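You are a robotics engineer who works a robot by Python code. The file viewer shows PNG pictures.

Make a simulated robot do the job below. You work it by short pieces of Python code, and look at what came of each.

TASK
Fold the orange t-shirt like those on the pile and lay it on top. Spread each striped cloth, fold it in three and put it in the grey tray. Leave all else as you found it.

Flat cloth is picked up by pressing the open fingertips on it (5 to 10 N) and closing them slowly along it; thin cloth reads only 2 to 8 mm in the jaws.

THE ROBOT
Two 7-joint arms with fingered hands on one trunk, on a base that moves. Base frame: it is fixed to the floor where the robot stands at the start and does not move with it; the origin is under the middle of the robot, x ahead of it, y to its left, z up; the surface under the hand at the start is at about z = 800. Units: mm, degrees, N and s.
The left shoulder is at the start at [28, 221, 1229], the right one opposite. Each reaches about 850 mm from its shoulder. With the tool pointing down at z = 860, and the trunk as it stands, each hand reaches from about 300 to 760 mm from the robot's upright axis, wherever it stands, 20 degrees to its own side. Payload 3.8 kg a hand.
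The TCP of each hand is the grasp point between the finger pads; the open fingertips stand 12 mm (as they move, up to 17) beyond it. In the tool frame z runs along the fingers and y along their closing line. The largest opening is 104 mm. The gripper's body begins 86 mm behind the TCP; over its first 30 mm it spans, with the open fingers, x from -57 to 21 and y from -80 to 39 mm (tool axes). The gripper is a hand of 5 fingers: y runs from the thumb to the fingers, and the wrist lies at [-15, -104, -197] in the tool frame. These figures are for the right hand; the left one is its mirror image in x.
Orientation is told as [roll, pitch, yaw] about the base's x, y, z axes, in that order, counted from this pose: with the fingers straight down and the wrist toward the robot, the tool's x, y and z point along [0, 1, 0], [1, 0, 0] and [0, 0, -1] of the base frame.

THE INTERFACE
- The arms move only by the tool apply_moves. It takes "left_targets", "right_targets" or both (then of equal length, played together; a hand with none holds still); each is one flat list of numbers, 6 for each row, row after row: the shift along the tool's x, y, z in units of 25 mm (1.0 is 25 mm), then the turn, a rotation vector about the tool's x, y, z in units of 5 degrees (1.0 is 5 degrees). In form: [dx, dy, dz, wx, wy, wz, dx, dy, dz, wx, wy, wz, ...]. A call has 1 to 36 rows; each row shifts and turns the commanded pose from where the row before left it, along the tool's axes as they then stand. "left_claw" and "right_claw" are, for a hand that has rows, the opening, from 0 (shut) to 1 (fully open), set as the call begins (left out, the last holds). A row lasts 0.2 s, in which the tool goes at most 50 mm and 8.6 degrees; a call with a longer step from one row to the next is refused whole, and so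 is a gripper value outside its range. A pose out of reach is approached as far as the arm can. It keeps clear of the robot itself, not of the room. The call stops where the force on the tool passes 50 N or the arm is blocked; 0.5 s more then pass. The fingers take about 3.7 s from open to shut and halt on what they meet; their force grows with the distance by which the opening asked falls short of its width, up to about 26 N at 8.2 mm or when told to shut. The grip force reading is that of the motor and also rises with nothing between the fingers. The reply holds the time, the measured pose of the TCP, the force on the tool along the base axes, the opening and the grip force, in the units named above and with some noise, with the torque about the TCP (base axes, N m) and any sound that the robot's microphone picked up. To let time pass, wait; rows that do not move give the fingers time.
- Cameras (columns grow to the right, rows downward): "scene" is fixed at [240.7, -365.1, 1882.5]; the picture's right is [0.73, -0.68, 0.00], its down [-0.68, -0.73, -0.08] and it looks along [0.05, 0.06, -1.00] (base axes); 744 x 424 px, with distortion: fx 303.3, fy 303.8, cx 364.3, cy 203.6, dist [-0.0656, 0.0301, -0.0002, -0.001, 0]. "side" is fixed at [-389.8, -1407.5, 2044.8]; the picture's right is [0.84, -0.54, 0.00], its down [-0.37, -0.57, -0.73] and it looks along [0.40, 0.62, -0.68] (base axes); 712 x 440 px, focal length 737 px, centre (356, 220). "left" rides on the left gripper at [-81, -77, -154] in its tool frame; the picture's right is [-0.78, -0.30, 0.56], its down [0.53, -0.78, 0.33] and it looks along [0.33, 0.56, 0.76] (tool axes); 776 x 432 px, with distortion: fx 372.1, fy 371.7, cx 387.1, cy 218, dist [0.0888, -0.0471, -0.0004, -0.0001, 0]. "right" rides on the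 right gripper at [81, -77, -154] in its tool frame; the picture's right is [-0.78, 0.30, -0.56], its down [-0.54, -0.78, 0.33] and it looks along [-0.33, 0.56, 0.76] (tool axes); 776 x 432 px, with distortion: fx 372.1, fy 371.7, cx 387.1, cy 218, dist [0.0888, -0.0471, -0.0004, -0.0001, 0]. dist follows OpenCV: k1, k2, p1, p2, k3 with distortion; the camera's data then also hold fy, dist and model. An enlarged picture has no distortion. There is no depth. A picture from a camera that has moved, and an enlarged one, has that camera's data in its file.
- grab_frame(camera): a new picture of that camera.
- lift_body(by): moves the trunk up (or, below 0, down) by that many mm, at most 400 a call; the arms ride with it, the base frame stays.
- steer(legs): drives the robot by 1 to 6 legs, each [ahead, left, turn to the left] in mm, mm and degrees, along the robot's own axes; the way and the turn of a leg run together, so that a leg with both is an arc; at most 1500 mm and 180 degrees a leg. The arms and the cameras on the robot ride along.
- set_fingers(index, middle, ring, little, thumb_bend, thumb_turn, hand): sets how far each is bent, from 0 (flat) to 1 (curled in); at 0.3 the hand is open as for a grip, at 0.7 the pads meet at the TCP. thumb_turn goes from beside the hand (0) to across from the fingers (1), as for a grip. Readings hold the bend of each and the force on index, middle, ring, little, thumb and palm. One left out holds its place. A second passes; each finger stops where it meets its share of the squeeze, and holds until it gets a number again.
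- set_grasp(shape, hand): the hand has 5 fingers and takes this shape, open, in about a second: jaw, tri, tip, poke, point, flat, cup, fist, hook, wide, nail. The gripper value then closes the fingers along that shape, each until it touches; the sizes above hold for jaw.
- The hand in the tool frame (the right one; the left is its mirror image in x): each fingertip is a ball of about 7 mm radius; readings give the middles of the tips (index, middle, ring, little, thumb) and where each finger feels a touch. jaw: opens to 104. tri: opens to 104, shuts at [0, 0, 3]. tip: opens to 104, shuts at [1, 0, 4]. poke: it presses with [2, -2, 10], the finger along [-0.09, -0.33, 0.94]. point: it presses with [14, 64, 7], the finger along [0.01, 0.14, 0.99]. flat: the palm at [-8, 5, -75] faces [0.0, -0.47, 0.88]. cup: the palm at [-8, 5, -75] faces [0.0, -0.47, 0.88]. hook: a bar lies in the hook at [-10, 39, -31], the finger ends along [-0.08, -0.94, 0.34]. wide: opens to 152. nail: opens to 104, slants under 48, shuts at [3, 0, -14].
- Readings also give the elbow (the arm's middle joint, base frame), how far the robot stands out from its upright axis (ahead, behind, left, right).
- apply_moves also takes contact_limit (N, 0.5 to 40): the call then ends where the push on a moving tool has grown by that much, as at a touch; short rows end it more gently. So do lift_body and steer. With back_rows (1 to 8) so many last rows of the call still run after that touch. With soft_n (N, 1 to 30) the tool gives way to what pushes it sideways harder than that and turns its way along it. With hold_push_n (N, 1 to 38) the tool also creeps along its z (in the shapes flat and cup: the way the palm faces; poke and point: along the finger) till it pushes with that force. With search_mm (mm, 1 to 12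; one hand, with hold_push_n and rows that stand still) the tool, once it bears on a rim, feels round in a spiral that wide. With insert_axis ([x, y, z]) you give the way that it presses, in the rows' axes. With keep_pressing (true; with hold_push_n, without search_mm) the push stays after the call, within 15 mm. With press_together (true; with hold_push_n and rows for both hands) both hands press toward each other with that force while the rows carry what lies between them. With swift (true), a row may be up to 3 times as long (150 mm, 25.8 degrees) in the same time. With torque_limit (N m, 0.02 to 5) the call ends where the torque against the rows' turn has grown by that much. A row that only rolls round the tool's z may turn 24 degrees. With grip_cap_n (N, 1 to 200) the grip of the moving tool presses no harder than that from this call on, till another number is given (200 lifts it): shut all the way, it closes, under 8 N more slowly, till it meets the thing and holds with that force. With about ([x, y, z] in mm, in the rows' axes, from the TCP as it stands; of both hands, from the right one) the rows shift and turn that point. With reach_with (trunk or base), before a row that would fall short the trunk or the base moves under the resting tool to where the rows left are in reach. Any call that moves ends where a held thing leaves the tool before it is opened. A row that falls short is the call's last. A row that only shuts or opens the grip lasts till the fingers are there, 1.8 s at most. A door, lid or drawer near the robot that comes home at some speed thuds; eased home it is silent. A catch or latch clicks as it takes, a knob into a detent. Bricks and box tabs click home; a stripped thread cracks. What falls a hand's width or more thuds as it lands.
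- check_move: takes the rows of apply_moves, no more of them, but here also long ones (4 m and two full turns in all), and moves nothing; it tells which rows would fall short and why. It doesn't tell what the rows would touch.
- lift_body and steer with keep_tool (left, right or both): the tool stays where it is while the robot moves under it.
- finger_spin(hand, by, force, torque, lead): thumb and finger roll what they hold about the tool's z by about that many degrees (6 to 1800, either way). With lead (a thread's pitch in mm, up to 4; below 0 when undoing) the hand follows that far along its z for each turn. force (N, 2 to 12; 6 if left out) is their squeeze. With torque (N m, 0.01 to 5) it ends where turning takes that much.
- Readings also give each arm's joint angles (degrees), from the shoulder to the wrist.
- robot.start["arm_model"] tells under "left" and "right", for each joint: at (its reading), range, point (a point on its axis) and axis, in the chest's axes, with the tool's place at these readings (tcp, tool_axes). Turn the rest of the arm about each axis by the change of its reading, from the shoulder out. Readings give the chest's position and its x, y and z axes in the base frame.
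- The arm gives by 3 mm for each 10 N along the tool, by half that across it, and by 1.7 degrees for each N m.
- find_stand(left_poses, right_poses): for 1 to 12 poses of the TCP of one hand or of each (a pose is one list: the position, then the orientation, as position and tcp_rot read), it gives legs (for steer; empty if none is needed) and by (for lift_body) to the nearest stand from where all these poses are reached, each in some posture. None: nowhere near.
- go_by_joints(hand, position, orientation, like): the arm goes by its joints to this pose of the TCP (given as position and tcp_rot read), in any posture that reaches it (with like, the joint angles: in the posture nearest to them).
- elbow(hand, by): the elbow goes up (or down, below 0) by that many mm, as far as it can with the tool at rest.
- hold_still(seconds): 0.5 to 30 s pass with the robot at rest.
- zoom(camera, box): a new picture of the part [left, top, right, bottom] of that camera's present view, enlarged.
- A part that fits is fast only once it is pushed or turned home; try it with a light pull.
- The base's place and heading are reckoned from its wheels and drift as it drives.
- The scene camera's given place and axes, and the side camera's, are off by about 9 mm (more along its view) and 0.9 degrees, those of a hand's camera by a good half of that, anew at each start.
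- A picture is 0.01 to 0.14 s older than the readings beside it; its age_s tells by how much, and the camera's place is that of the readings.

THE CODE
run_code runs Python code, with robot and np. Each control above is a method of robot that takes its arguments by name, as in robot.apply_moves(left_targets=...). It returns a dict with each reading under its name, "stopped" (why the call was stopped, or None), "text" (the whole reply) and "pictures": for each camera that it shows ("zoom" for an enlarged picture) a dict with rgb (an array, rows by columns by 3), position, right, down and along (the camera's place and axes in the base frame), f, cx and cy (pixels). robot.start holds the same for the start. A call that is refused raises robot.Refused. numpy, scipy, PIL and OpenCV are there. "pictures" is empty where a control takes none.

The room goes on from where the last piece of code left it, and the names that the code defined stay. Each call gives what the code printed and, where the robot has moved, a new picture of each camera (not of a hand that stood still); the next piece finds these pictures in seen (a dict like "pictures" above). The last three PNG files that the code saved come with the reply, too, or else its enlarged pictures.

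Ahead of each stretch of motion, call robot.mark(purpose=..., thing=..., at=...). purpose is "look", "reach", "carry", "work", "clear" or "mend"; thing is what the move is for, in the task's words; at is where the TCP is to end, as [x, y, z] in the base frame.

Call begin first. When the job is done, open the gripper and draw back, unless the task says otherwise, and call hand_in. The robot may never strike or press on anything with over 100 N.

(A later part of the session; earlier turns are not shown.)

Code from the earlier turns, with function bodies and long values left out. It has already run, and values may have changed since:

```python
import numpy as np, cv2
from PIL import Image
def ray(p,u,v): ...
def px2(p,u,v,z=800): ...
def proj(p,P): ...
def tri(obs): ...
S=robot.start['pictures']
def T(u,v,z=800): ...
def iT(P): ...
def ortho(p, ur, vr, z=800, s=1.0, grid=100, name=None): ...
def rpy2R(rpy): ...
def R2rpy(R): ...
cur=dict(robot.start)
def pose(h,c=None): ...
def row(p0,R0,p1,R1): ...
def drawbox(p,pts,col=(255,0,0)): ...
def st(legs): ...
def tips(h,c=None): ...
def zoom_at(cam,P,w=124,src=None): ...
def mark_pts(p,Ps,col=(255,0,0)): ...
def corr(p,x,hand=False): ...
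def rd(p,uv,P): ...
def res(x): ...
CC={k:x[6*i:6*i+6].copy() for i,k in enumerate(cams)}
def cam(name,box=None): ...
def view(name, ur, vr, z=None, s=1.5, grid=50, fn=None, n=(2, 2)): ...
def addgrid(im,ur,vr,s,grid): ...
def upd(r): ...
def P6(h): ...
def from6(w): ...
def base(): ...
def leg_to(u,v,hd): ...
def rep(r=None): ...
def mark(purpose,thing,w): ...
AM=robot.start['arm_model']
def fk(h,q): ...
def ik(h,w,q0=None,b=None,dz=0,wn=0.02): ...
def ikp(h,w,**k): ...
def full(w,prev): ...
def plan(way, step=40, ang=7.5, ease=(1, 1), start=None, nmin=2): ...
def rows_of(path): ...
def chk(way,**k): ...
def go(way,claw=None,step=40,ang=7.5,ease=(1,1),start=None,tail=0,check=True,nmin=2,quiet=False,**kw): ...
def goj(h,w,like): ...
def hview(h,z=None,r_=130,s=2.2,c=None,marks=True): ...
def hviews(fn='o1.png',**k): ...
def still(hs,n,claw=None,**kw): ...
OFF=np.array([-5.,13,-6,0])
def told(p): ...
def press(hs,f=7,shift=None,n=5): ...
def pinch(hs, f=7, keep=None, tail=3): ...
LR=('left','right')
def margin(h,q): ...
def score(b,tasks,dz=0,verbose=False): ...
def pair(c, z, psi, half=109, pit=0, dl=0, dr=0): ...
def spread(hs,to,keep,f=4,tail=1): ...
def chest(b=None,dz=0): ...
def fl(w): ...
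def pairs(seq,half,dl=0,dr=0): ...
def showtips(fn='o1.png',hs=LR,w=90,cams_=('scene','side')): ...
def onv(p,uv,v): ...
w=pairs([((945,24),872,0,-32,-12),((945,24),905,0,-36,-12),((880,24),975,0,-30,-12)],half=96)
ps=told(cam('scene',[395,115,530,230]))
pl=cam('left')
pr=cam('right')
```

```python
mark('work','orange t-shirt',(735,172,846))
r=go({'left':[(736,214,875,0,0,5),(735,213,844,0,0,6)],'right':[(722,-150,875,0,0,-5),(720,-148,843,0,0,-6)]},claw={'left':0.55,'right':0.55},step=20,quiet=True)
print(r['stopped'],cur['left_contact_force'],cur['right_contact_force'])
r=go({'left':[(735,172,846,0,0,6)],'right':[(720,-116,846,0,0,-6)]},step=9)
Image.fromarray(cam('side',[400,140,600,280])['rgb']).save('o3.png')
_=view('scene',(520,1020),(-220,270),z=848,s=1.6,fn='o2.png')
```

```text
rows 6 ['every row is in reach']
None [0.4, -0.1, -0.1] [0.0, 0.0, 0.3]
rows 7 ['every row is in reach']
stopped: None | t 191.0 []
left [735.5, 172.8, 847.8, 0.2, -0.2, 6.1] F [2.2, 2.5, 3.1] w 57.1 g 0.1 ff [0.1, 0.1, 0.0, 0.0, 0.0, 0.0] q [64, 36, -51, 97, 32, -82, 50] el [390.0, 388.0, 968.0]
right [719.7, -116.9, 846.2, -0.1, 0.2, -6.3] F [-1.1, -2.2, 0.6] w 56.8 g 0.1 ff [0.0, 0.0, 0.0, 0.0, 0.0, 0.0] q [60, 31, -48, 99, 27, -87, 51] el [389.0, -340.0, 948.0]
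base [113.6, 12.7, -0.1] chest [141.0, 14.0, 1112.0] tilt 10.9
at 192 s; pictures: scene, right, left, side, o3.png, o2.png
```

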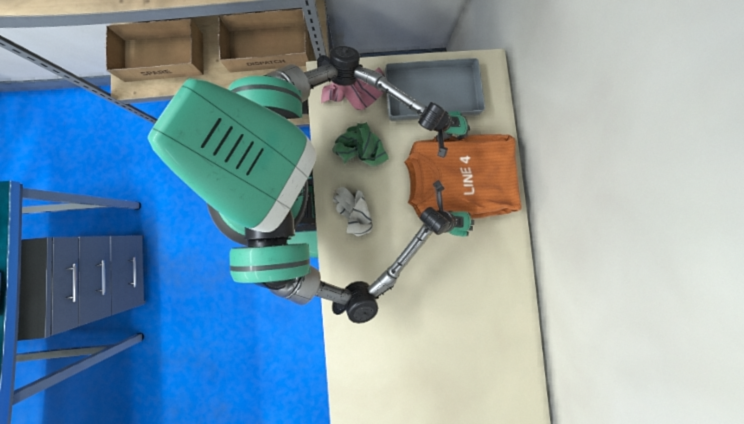

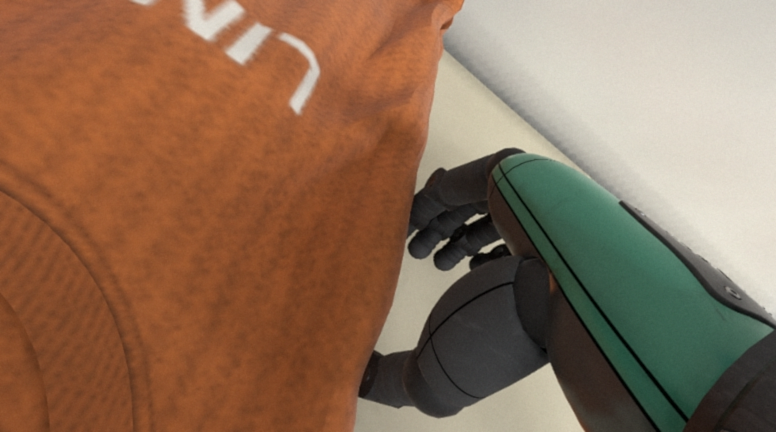

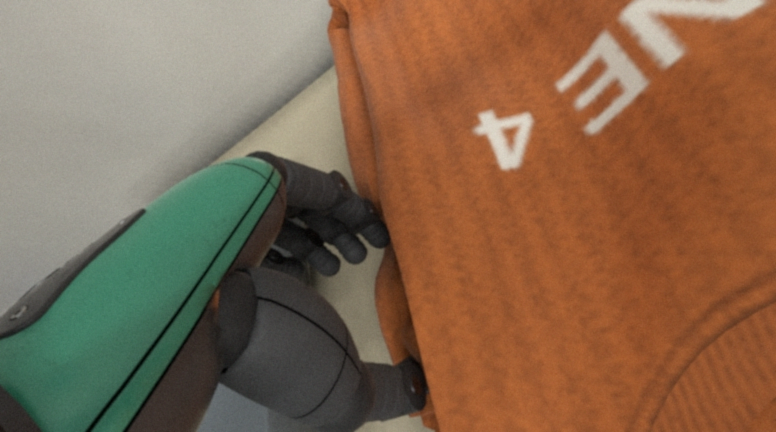

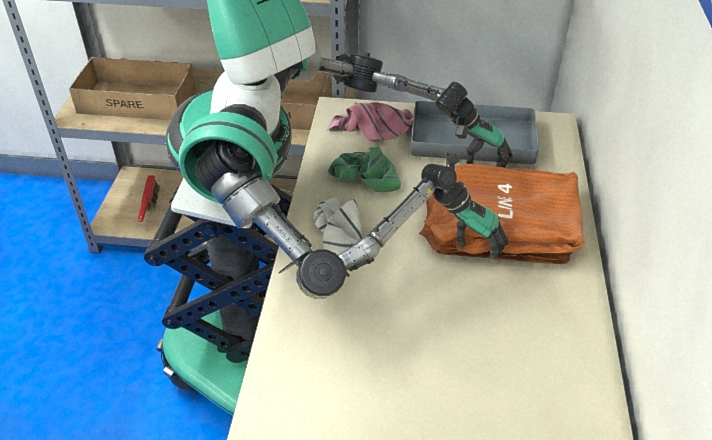

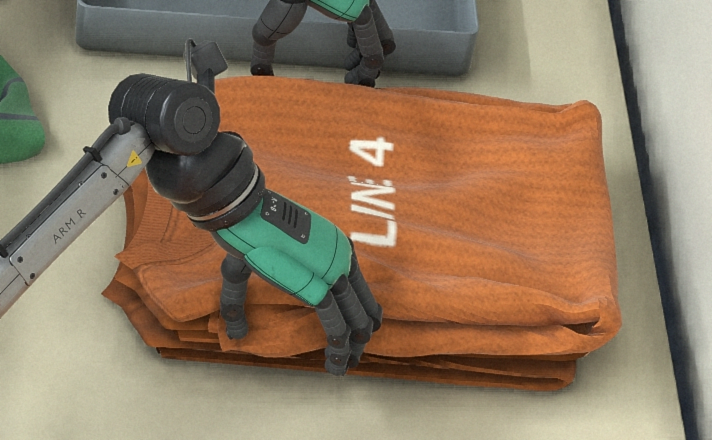

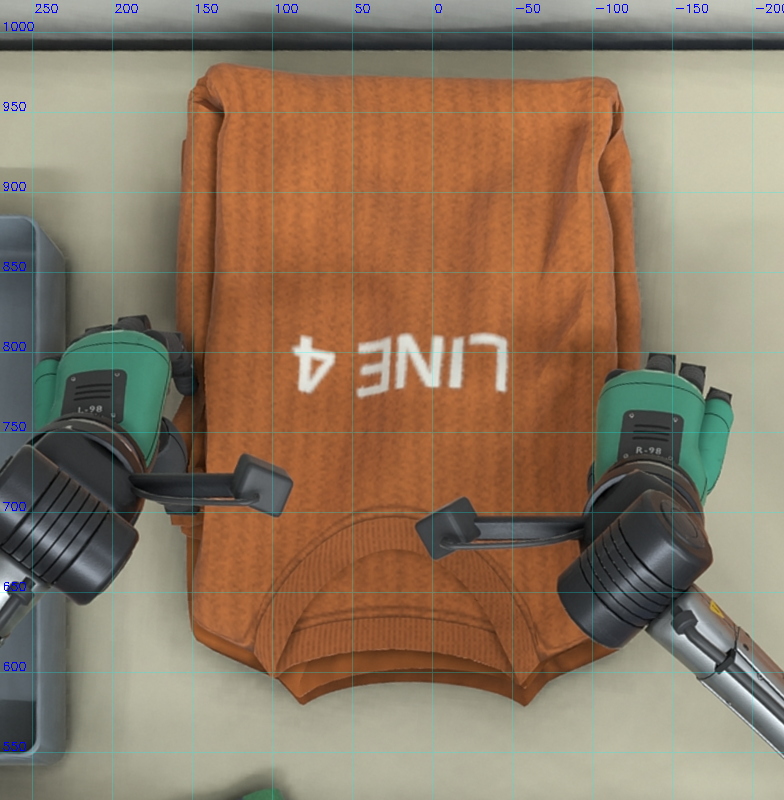

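```python
mark('clear','orange t-shirt',(640,-230,940))
r=go({'left':[(735,192,858,0,0,6),(715,215,910,0,0,0),(650,250,950,0,0,-5)],'right':[(720,-136,856,0,0,-6),(700,-165,905,0,0,0),(630,-230,940,0,0,5)]},step=30)
Image.fromarray(cam('side',[400,140,600,280])['rgb']).save('o3.png')
_=view('scene',(520,1020),(-220,270),z=848,s=1.6,fn='o2.png')
_=view('scene',(250,600),(-200,500),z=825,s=2.0,fn='o1.png',n=(1,3))
```

```text
rows 9 ['every row is in reach']
stopped: None | t 194.3 []
left [653.1, 240.3, 947.2, 0.2, 0.5, -5.3] F [0.1, -0.1, -0.5] w 57.8 g 0.1 ff [0.0, 0.0, 0.0, 0.1, 0.0, 0.0] q [61, 59, -37, 118, 56, -86, 38] el [326.0, 474.0, 1016.0]
right [632.3, -234.2, 937.2, 0.7, 0.0, 4.7] F [-0.1, 0.1, 0.3] w 57.4 g 0.1 ff [0.0, 0.0, 0.2, 0.1, 0.0, 0.0] q [52, 60, -28, 122, 55, -86, 38] el [301.0, -454.0, 1001.0]
base [116.4, 16.8, -0.2] chest [145.0, 8.0, 1112.0] tilt 11.2
at 194 s; hardest press of base, trunk or arm so far: 37 N; pictures: scene, right, left, side, o3.png, o2.png, o1.png
```

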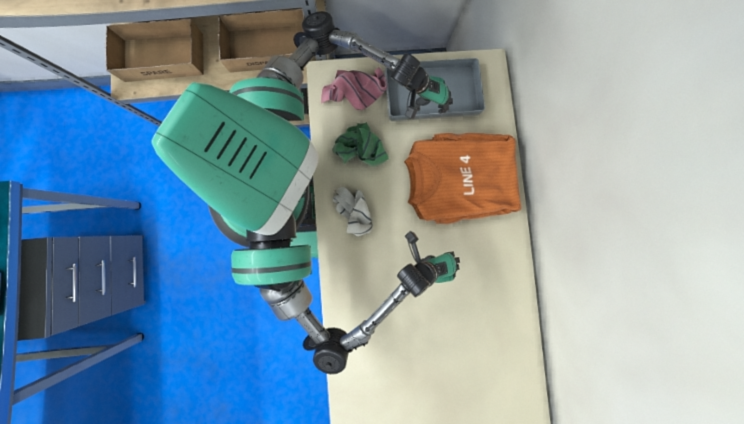

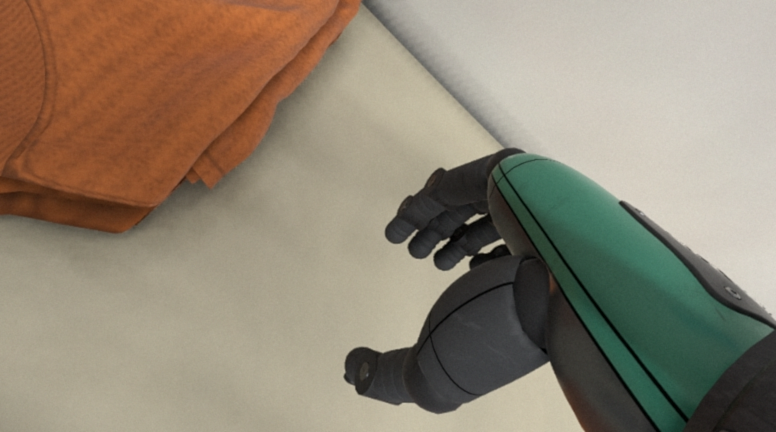

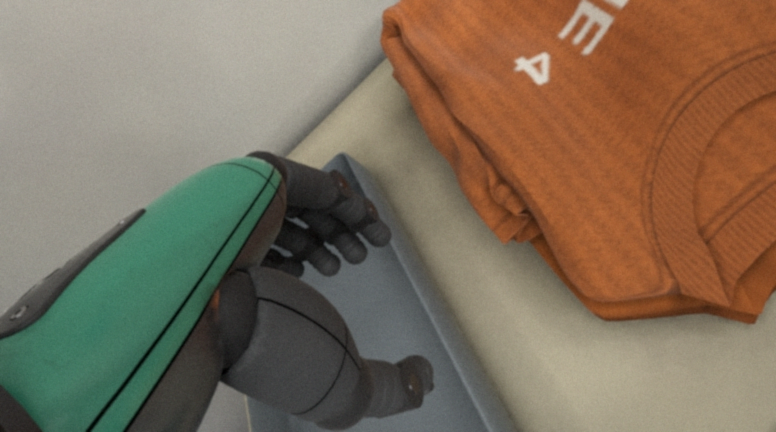

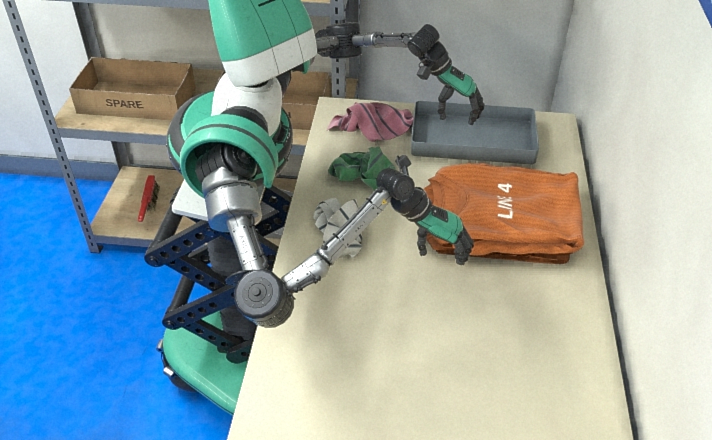

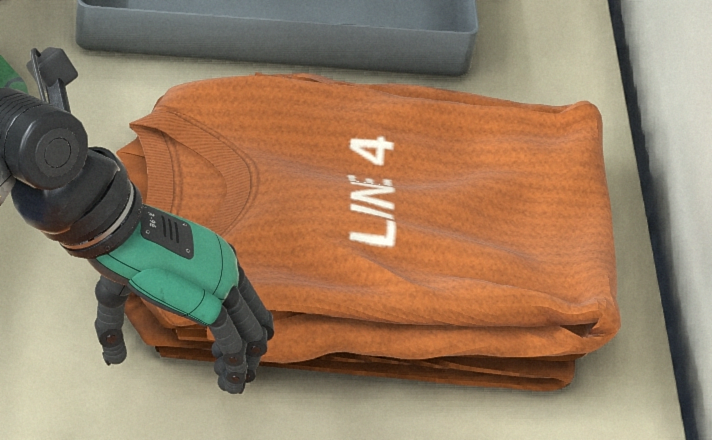

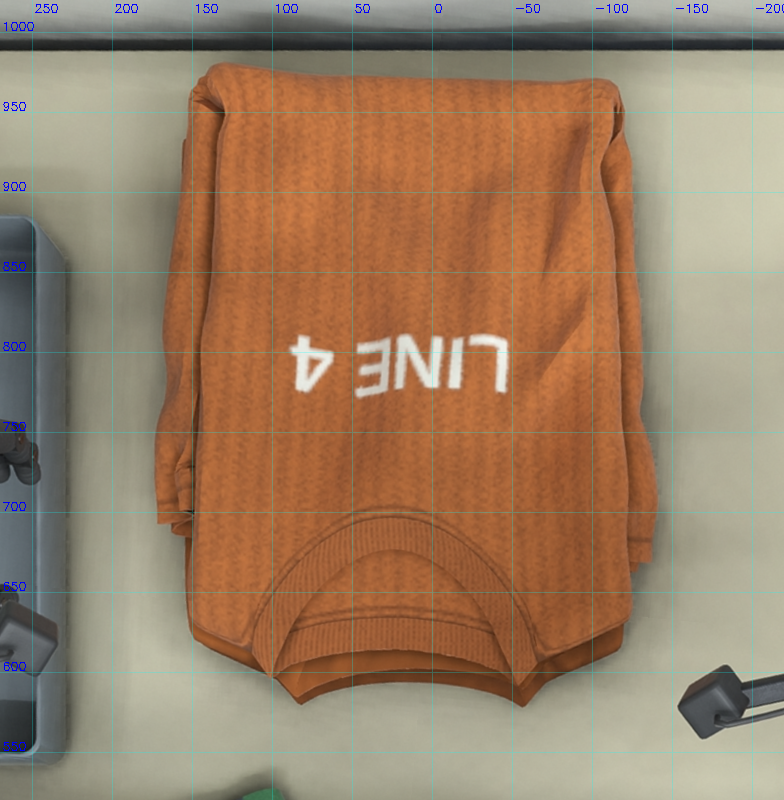

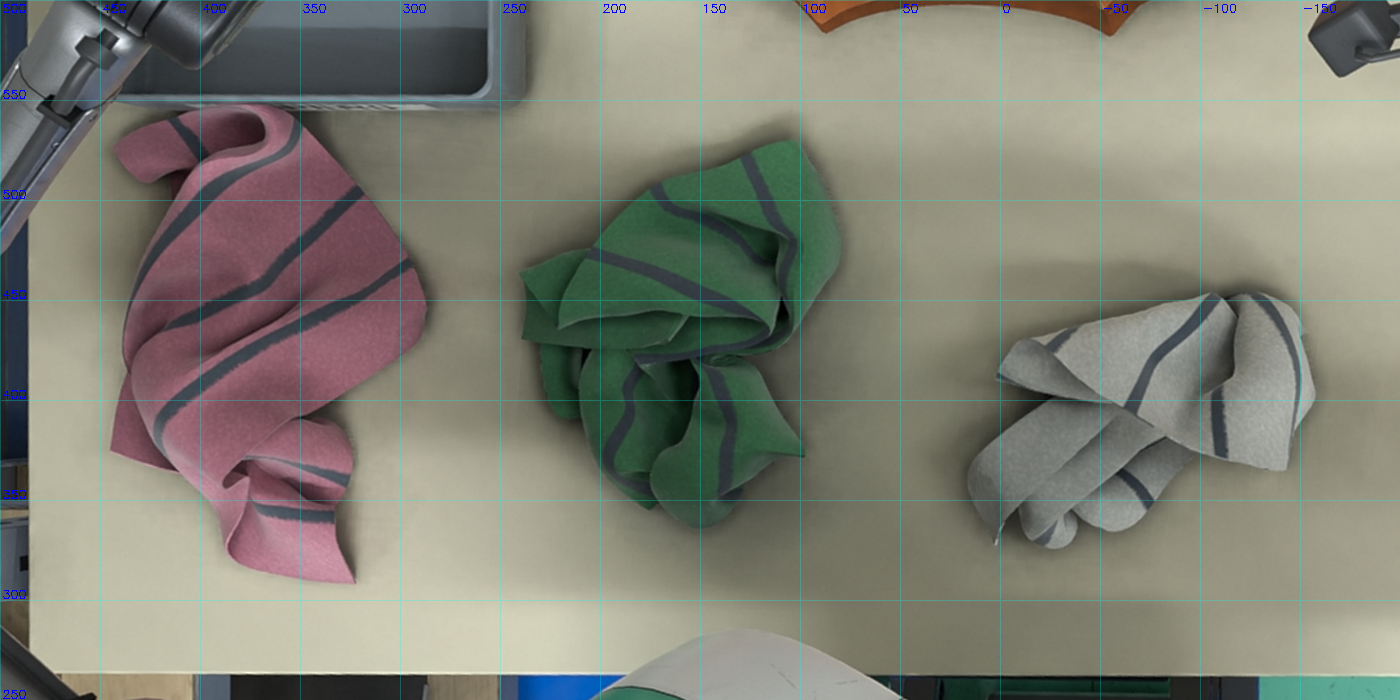

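```python
mark('mend','shelf',(690,150,950))
r=go({'left':[(690,150,950,0,0,-5)]},step=35)
print(cur['stands out'])
Image.fromarray(cam('side',[40,0,400,230])['rgb']).save('o3.png')
```

```text
rows 5 ['every row is in reach']
stopped: None | t 195.7 []
left [687.7, 158.7, 951.7, -0.0, -0.3, -4.9] F [0.5, -0.1, 0.0] w 57.8 g 0.1 ff [0.0, 0.1, 0.0, 0.0, 0.1, 0.1] q [71, 41, -47, 109, 46, -91, 44] el [393.0, 411.0, 1005.0]
right [629.9, -229.7, 938.8, 0.4, -0.1, 4.8] F [0.2, -0.2, 0.1] w 57.4 g 0.0 ff [0.0, 0.0, 0.0, 0.0, 0.0, 0.1] q [52, 60, -28, 122, 55, -86, 38] el [302.0, -454.0, 1001.0]
base [115.0, 15.4, 0.1] chest [141.0, 13.0, 1112.0] tilt 11.0
[640.0, 390.0, 480.0, 550.0]
at 196 s; hardest press of base, trunk or arm so far: 40 N; pictures: scene, right, left, side, o3.png
```

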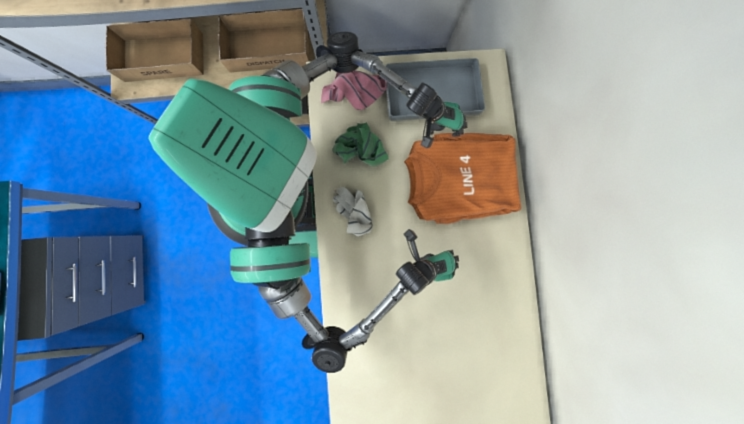

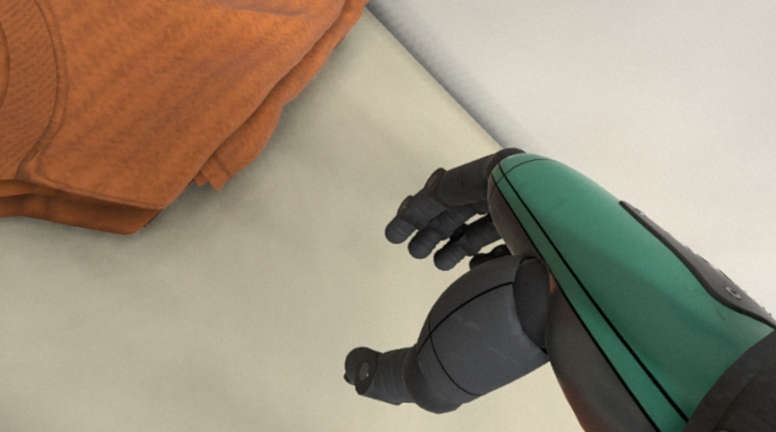

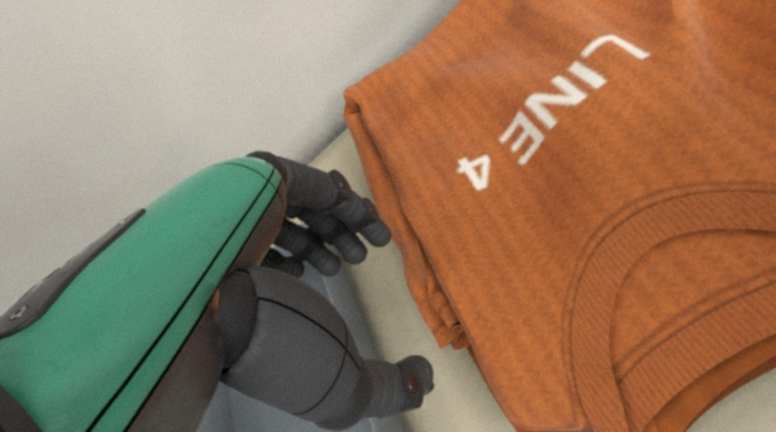

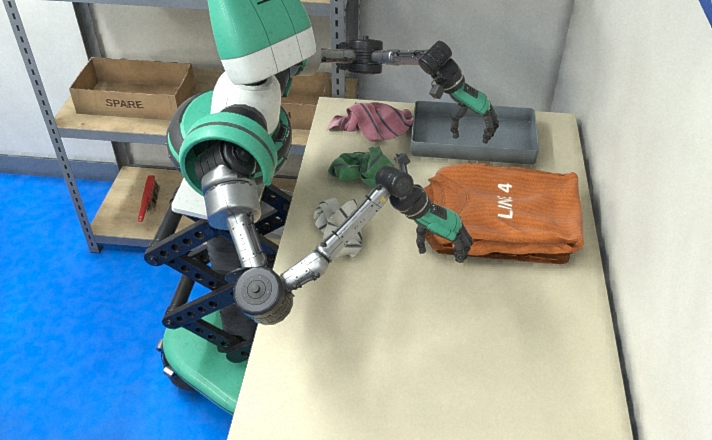

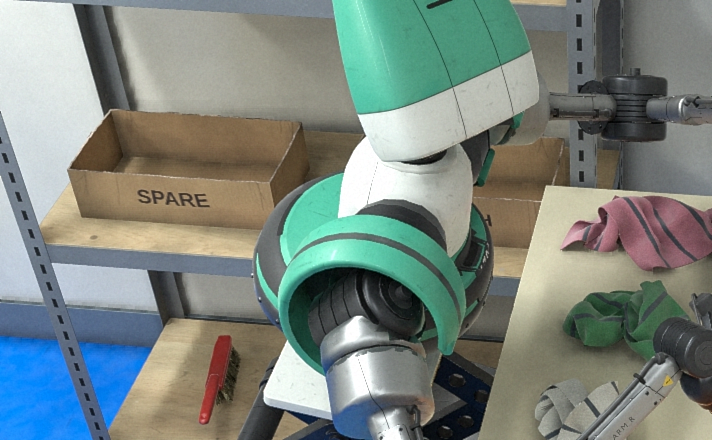

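```python
WS=cam('scene',[315,175,395,245]);Image.fromarray(WS['rgb']).save('o1.png')
WD0=corr(S['side'],CC['side'])
GS=cam('scene',[322,115,402,175]);Image.fromarray(GS['rgb']).save('o2.png')
PS=cam('scene',[312,58,402,120]);Image.fromarray(PS['rgb']).save('o3.png')
```

```text
at 196 s; hardest press of base, trunk or arm so far: 40 N; pictures: o1.png, o2.png, o3.png
```

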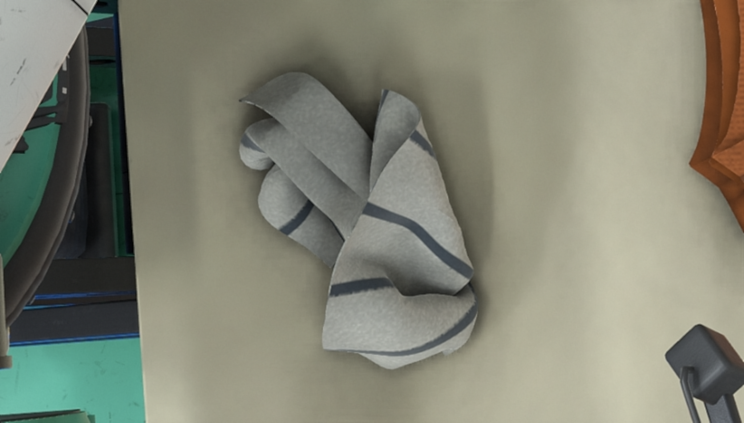

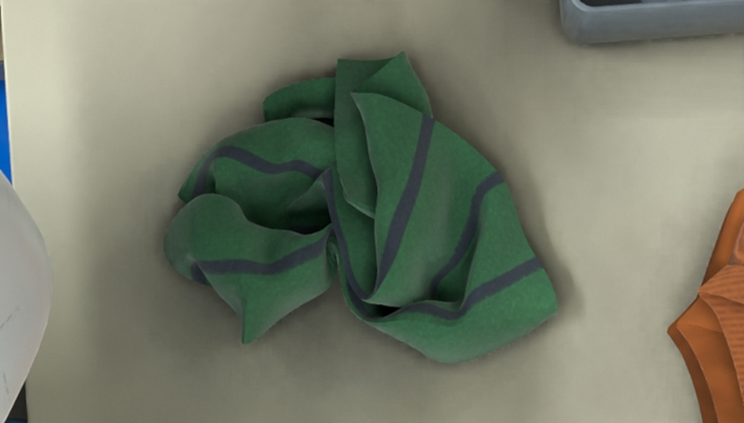

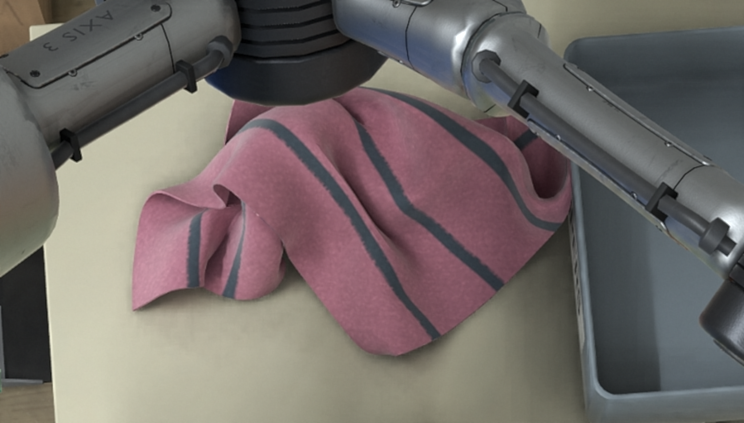

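```python
def elbows(way,step=40,ang=7.5):
    pp=plan(way,step,ang);out={}
    for h,a in pp.items():
        q=np.array(cur[h+'_joint angles'],float);E=[]
        for w in a[1:][::2].tolist()+[a[-1]]:
            q,e,el=ik(h,w,q0=q,wn=0.05);E.append(el)
        E=np.array(E);out[h]=E
        print(h,'elbow v max',E[:,1].max().round(),'v min',E[:,1].min().round(),'z min',E[:,2].min().round(),'last',E[-1].round().tolist())
    return out
mark('reach','grey striped cloth',(380,-125,860))
l=leg_to(-30,-300,0);print(l)
r=upd(robot.steer(legs=[l]));rep(r)
r=upd(robot.lift_body(by=62,keep_tool='both'));rep(r)
WD=cam('side',[300,185,380,265]);Image.fromarray(WD['rgb']).save('o1.png')
```

```text
[-145.39692696437683, -315.16706212074183, -0.1444741286719875]
stopped: None | t 198.5 []
left [546.1, -150.7, 951.9, -0.1, -0.4, -5.2] F [0.1, -0.3, -0.2] w 57.8 g 0.1 ff [0.0, 0.0, 0.0, 0.1, 0.0, 0.0] q [71, 41, -47, 109, 46, -91, 44] el [253.0, 102.0, 1005.0]
right [486.0, -538.6, 938.8, 0.3, 0.0, 4.5] F [0.2, -0.1, -0.1] w 57.4 g 0.0 ff [0.1, 0.1, 0.0, 0.0, 0.0, 0.0] q [52, 60, -28, 122, 55, -86, 38] el [156.0, -762.0, 1001.0]
base [-27.3, -291.0, -0.5] chest [-1.0, -293.0, 1111.0] tilt 11.0
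stopped: None | t 200.3 []
left [545.7, -152.5, 951.5, 0.0, -0.4, -5.4] F [0.2, -0.4, -0.4] w 57.8 g 0.1 ff [0.0, 0.0, 0.1, 0.0, 0.0, 0.1] q [62, 41, -52, 104, 42, -82, 43] el [223.0, 100.0, 1054.0]
right [485.6, -540.3, 937.7, 0.3, 0.0, 4.4] F [0.4, -0.4, -0.2] w 57.4 g 0.2 ff [0.1, 0.0, 0.1, 0.0, 0.0, 0.1] q [42, 59, -34, 118, 48, -77, 37] el [128.0, -758.0, 1051.0]
base [-27.4, -291.4, -0.5] chest [-24.0, -294.0, 1176.0] tilt 6.6
at 200 s; hardest press of base, trunk or arm so far: 40 N; pictures: scene, right, left, side, o1.png
```

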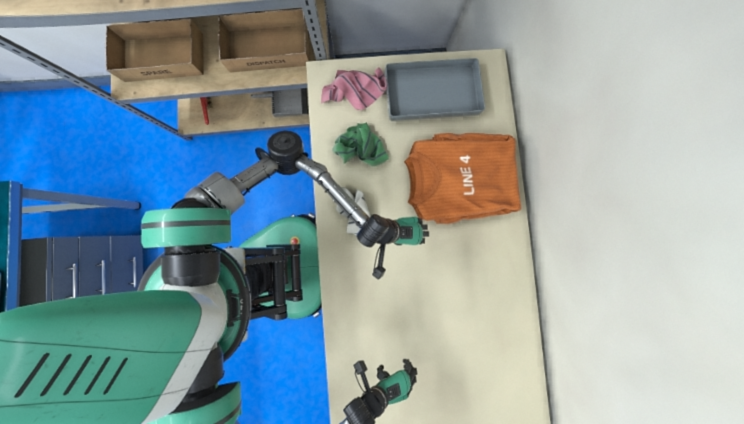

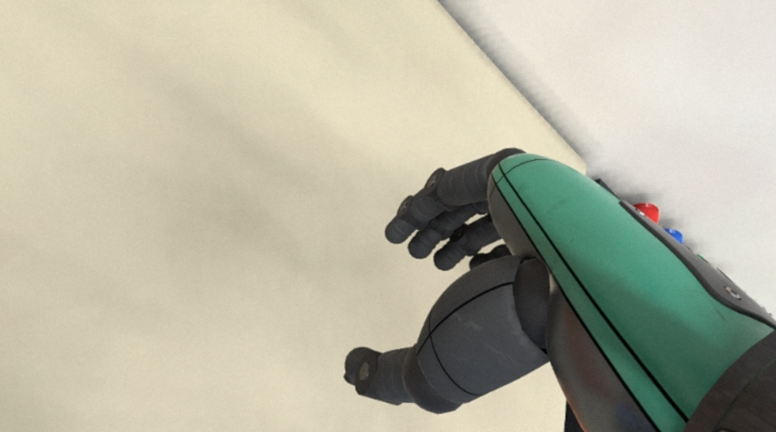

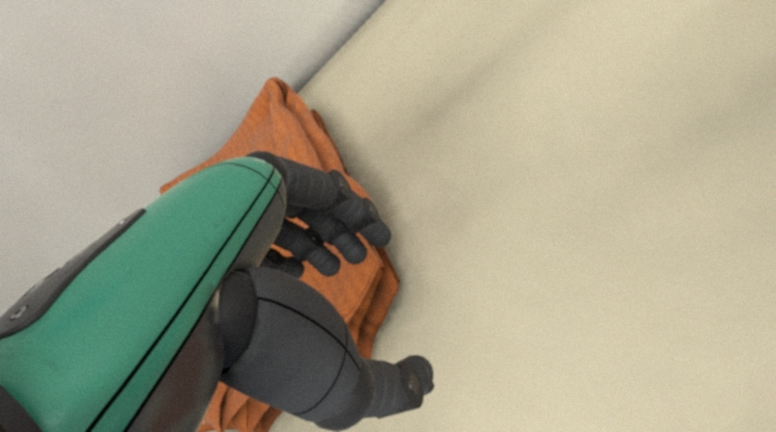

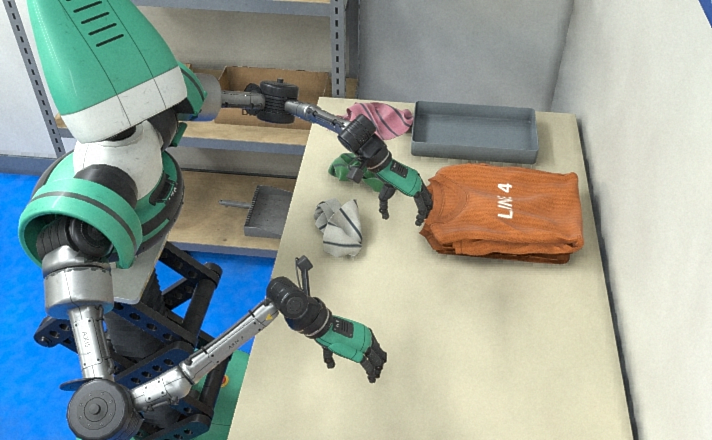

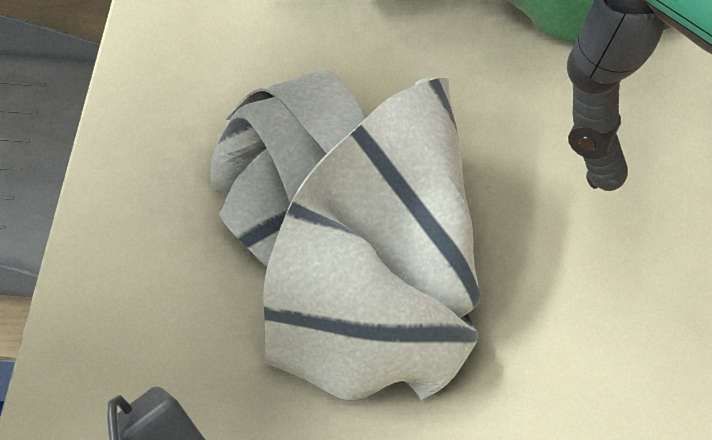

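```python
print(base(), P6('left'), P6('right'))
import inspect
view('scene',(250,900),(-800,500),z=815,s=1.0,fn='o2.png')
```

```text
[ -27.38404714 -291.35170149   -0.45552587] [ 5.45740909e+02 -1.52509508e+02  9.51500000e+02  3.97569335e-16
 -4.00000000e-01 -5.35552587e+00] [ 4.85593499e+02 -5.40284558e+02  9.37700000e+02  3.00000000e-01
  1.27222187e-14  4.44447413e+00]
at 200 s; hardest press of base, trunk or arm so far: 40 N; pictures: o2.png
```

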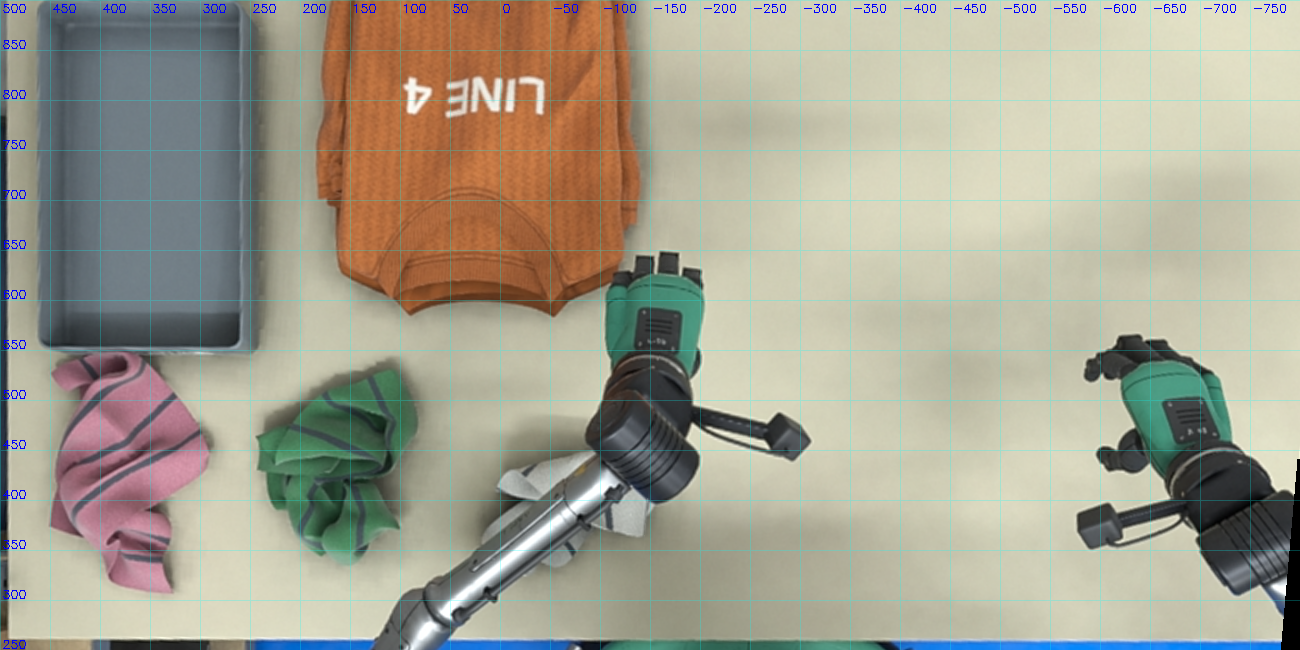

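```python
def zoomat(name,c,r=120,fn=None,z=820,aspect=True):
    b=cam(name);H,W=b['rgb'].shape[:2]
    pts=np.array([T(c[0]+a,c[1]+d,zz) for a in(-r,r) for d in(-r,r) for zz in (z-20,z+40)])
    q=proj(b,pts);l,t=np.maximum(np.nanmin(q,0),0);r_,b_=np.minimum(np.nanmax(q,0),[W,H])
    p=cam(name,[l,t,r_,b_])
    if fn: Image.fromarray(p['rgb']).save(fn)
    return p
WD=zoomat('side',(390,-80),100,'o1.png')
WS=zoomat('scene',(390,-100),80,'o2.png')
Image.fromarray(cam('left')['rgb']).save('o3.png')
print(WD['rgb'].shape,WS['rgb'].shape)
```

```text
(440, 712, 3) (423, 744, 3)
at 200 s; hardest press of base, trunk or arm so far: 40 N; pictures: o1.png, o2.png, o3.png
```

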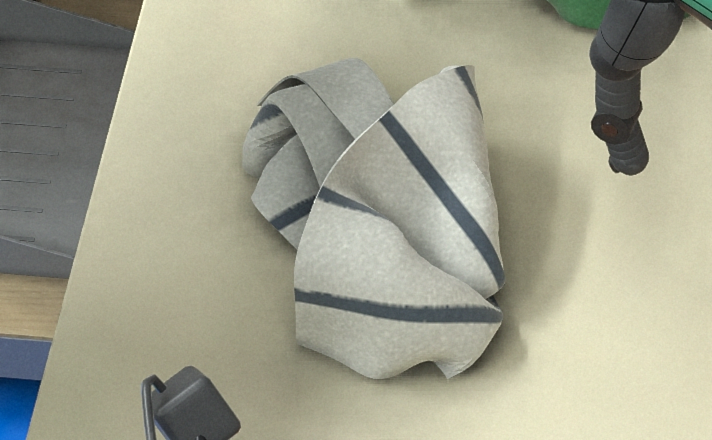

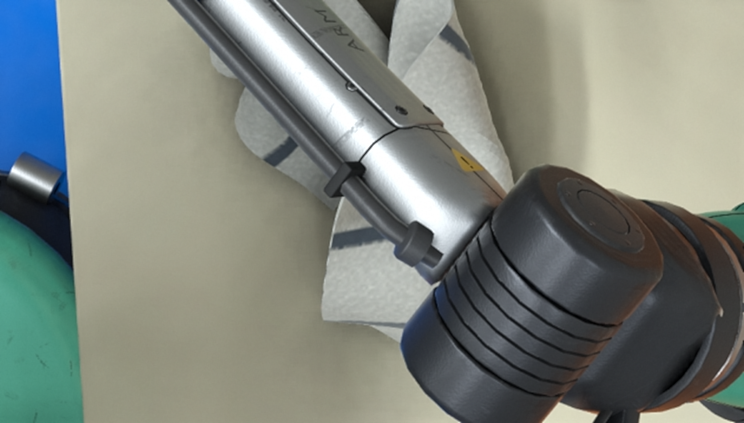

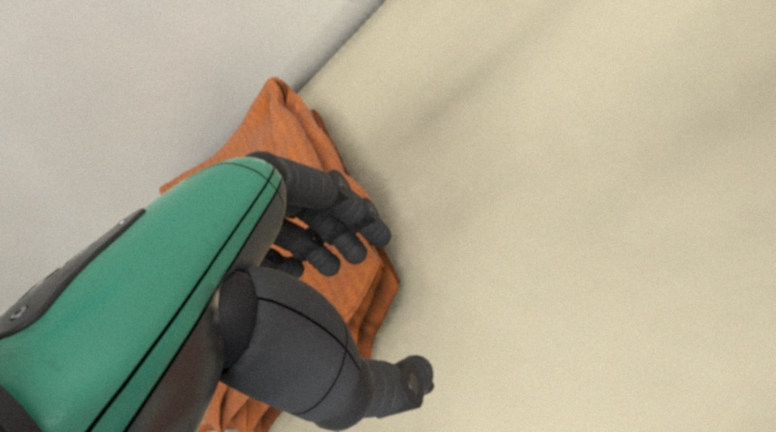

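```python
for a,b in [((296,344),(323,319)),((295,295),(332,242)),((275,224),(268,162)),((463,67),(443,33))]:
    X,e=tri([(WD,*a),(WS,*b)]);print(iT(X).round(1),np.round(e,1))
for a in [(296,344),(378,379),(435,361),(448,378),(500,318),(324,190),(387,116),(470,67)]:
    print(a,[iT(px2(WD,*a,z)).round().tolist() for z in (806,820,840)])
print(OFF)
print(cur['left_joint angles'],cur['left_elbow'] if 'left_elbow' in cur else [k for k in cur])
```

```text
[ 365.6 -142.8  807. ] [1.1 1.1]
[ 366.2 -111.2  806.1] [4.7 4.7]
[346.8 -74.3 812.7] [0.3 0.3]
[426.4 -31.7 877.7] [1.4 1.4]
(296, 344) [[366.0, -142.0, 806.0], [369.0, -155.0, 820.0], [372.0, -175.0, 840.0]]
(378, 379) [[405.0, -159.0, 806.0], [407.0, -172.0, 820.0], [410.0, -191.0, 840.0]]
(435, 361) [[428.0, -145.0, 806.0], [430.0, -159.0, 820.0], [433.0, -178.0, 840.0]]
(448, 378) [[435.0, -155.0, 806.0], [437.0, -168.0, 820.0], [440.0, -187.0, 840.0]]
(500, 318) [[454.0, -116.0, 806.0], [455.0, -129.0, 820.0], [458.0, -149.0, 840.0]]
(324, 190) [[365.0, -43.0, 806.0], [367.0, -57.0, 820.0], [371.0, -78.0, 840.0]]
(387, 116) [[387.0, 10.0, 806.0], [389.0, -5.0, 820.0], [392.0, -27.0, 840.0]]
(470, 67) [[421.0, 49.0, 806.0], [423.0, 33.0, 820.0], [426.0, 11.0, 840.0]]
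[-1. 10. -6.  0.]
[62.3, 41.1, -51.7, 104.2, 41.7, -81.6, 43.4] [236.2, -61.9, 1054.0]
at 200 s; hardest press of base, trunk or arm so far: 40 N; pictures: none, as the robot has not moved
```

```python
print({h:[j['range'] for j in robot.start['arm_model'][h]['joints']] for h in ('left',)} if 'joints' in robot.start['arm_model']['left'] else robot.start['arm_model']['left'].keys())
for yaw in (-20,0,15,30):
    for pit in (0,10):
        ikp('left',(378,-124,810,0,pit,yaw))
for w in [(560,-300,1200,0,-45,-30),(560,-300,1250,0,-60,-30),(600,-280,1250,0,-45,-45),(600,-280,1200,0,-30,-45)]:
    ikp('left',w)
```

```text
dict_keys(['at', 'range', 'point', 'axis', 'slides', 'tcp', 'tool_axes'])
left [378, -124, 810, 0, 0, -20] err 0.0 q [-1, 39, -16, 131, 26, -71, 17] el [18.0, 106.0, 939.0]
left [378, -124, 810, 0, 10, -20] err 0.0 q [10, 38, -20, 126, 30, -84, 18] el [59.0, 96.0, 936.0]
left [378, -124, 810, 0, 0, 0] err 0.0 q [1, 36, -22, 132, 8, -80, 39] el [22.0, 88.0, 927.0]
left [378, -124, 810, 0, 10, 0] err 0.0 q [10, 35, -24, 127, 19, -90, 38] el [61.0, 86.0, 929.0]
left [378, -124, 810, 0, 0, 15] err 0.0 q [3, 30, -26, 131, -3, -89, 51] el [29.0, 63.0, 912.0]
left [378, -124, 810, 0, 10, 15] err 0.0 q [12, 33, -27, 127, 12, -96, 53] el [68.0, 76.0, 924.0]
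left [378, -124, 810, 0, 0, 30] err 0.0 q [2, 18, -25, 129, -17, -97, 55] el [23.0, 6.0, 889.0]
left [378, -124, 810, 0, 10, 30] err 0.0 q [14, 30, -29, 126, 6, -104, 66] el [77.0, 61.0, 918.0]
left [560, -300, 1200, 0, -45, -30] err 0.0 q [55, 11, -25, 113, 23, -68, 15] el [253.0, -32.0, 1002.0]
left [560, -300, 1250, 0, -60, -30] err 0.0 q [53, 12, -24, 116, 19, -54, 17] el [246.0, -28.0, 993.0]
left [600, -280, 1250, 0, -45, -45] err 0.0 q [68, 14, -19, 94, 53, -64, -6] el [282.0, -16.0, 1058.0]
left [600, -280, 1200, 0, -30, -45] err 0.0 q [71, 11, -21, 88, 51, -76, -6] el [289.0, -28.0, 1070.0]
at 200 s; hardest press of base, trunk or arm so far: 40 N; pictures: none, as the robot has not moved
```

```python
print(AM['left']['range'])
mark('reach','grey striped cloth',(372,-126,808))
r=go({'left':[(440,-140,915,0,0,5),(374,-128,862,0,3,15)]},claw={'left':0.38})
im=hview('left',z=800,r_=100,s=4);Image.fromarray(im).save('o1.png')
HL=cam('left');Image.fromarray(HL['rgb']).save('o2.png')
```

```text
[[-66.0, 170.0], [-23.0, 147.0], [-147.0, 147.0], [2.0, 144.0], [-164.0, 164.0], [-115.0, 115.0], [-172.0, 172.0]]
rows 7 ['every row is in reach']
stopped: None | t 202.0 []
left [372.7, -128.3, 862.5, 0.1, 2.7, 15.1] F [0.1, -0.3, -0.2] w 39.6 g 0.1 ff [0.1, 0.0, 0.1, 0.0, 0.0, 0.1] q [40, 56, -56, 136, 25, -94, 80] el [134.0, 156.0, 1031.0]
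right [485.1, -540.6, 938.6, 0.3, -0.1, 4.4] F [0.1, 0.1, 0.1] w 57.4 g 0.0 ff [0.0, 0.0, 0.1, 0.0, 0.0, 0.1] q [42, 59, -34, 118, 48, -77, 37] el [128.0, -757.0, 1052.0]
base [-27.4, -291.4, -0.5] chest [-24.0, -294.0, 1177.0] tilt 6.6
at 202 s; hardest press of base, trunk or arm so far: 40 N; pictures: scene, left, side, o1.png, o2.png
```

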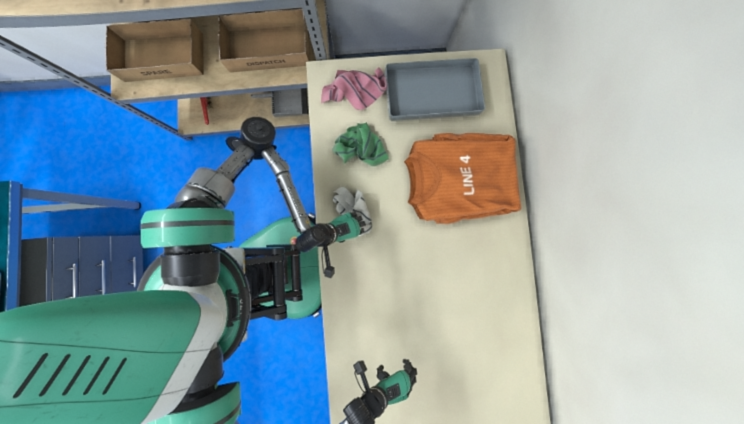

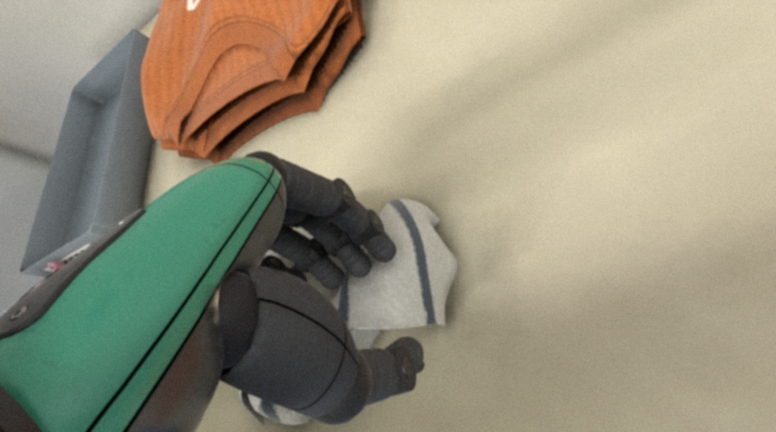

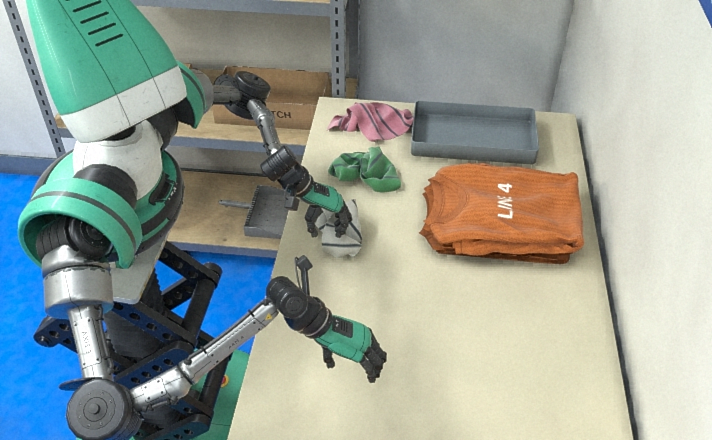

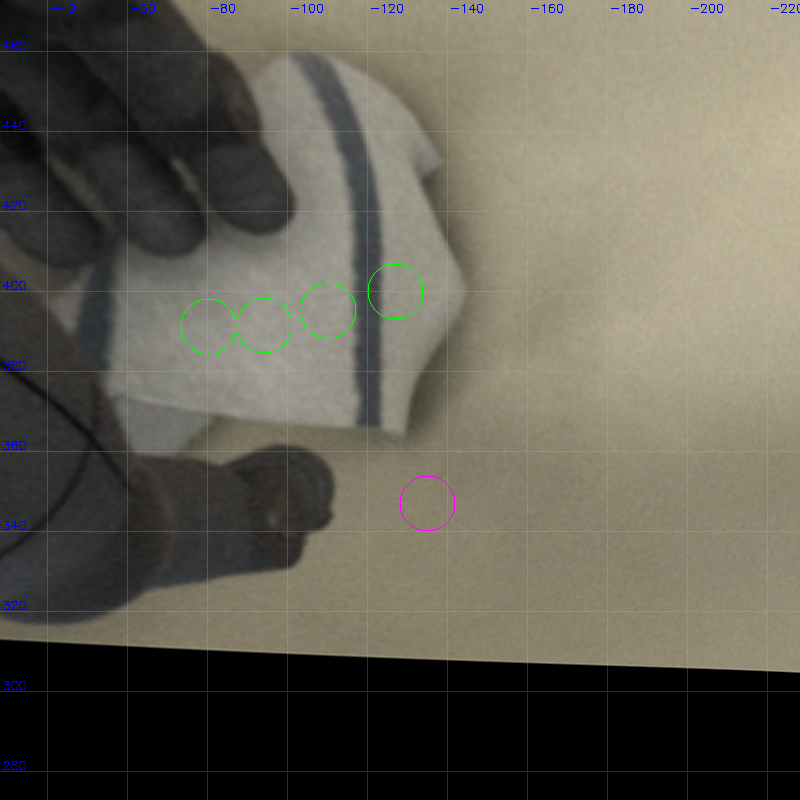

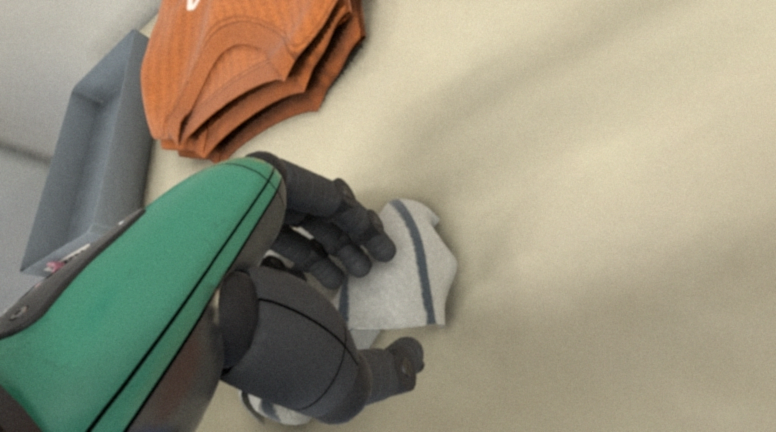

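```python
HZ=cam('left',[320,170,520,370]);Image.fromarray(HZ['rgb']).save('o1.png')
for a,b in [((296,344),(445,326)),((295,295),(430,324)),((378,379),(457,262)),((448,378),(440,221)),((500,316),(396,201))]:
    X,e=tri([(told(WD),*a),(HL,*b)]);print(iT(X).round(1),np.round(e,1))
WD2=zoomat('side',(390,-100),70,'o2.png');WS2=zoomat('scene',(390,-110),60,'o3.png')
```

```text
[ 364.2 -126.6  794.4] [0.4 0.4]
[ 363.7 -131.   827.5] [2.6 2.6]
[ 402.6 -141.7  792. ] [0.5 0.5]
[ 433.7 -136.   791.6] [0.7 0.7]
[ 453.5 -111.2  807. ] [0.1 0.1]
at 202 s; hardest press of base, trunk or arm so far: 40 N; pictures: o1.png, o2.png, o3.png
```

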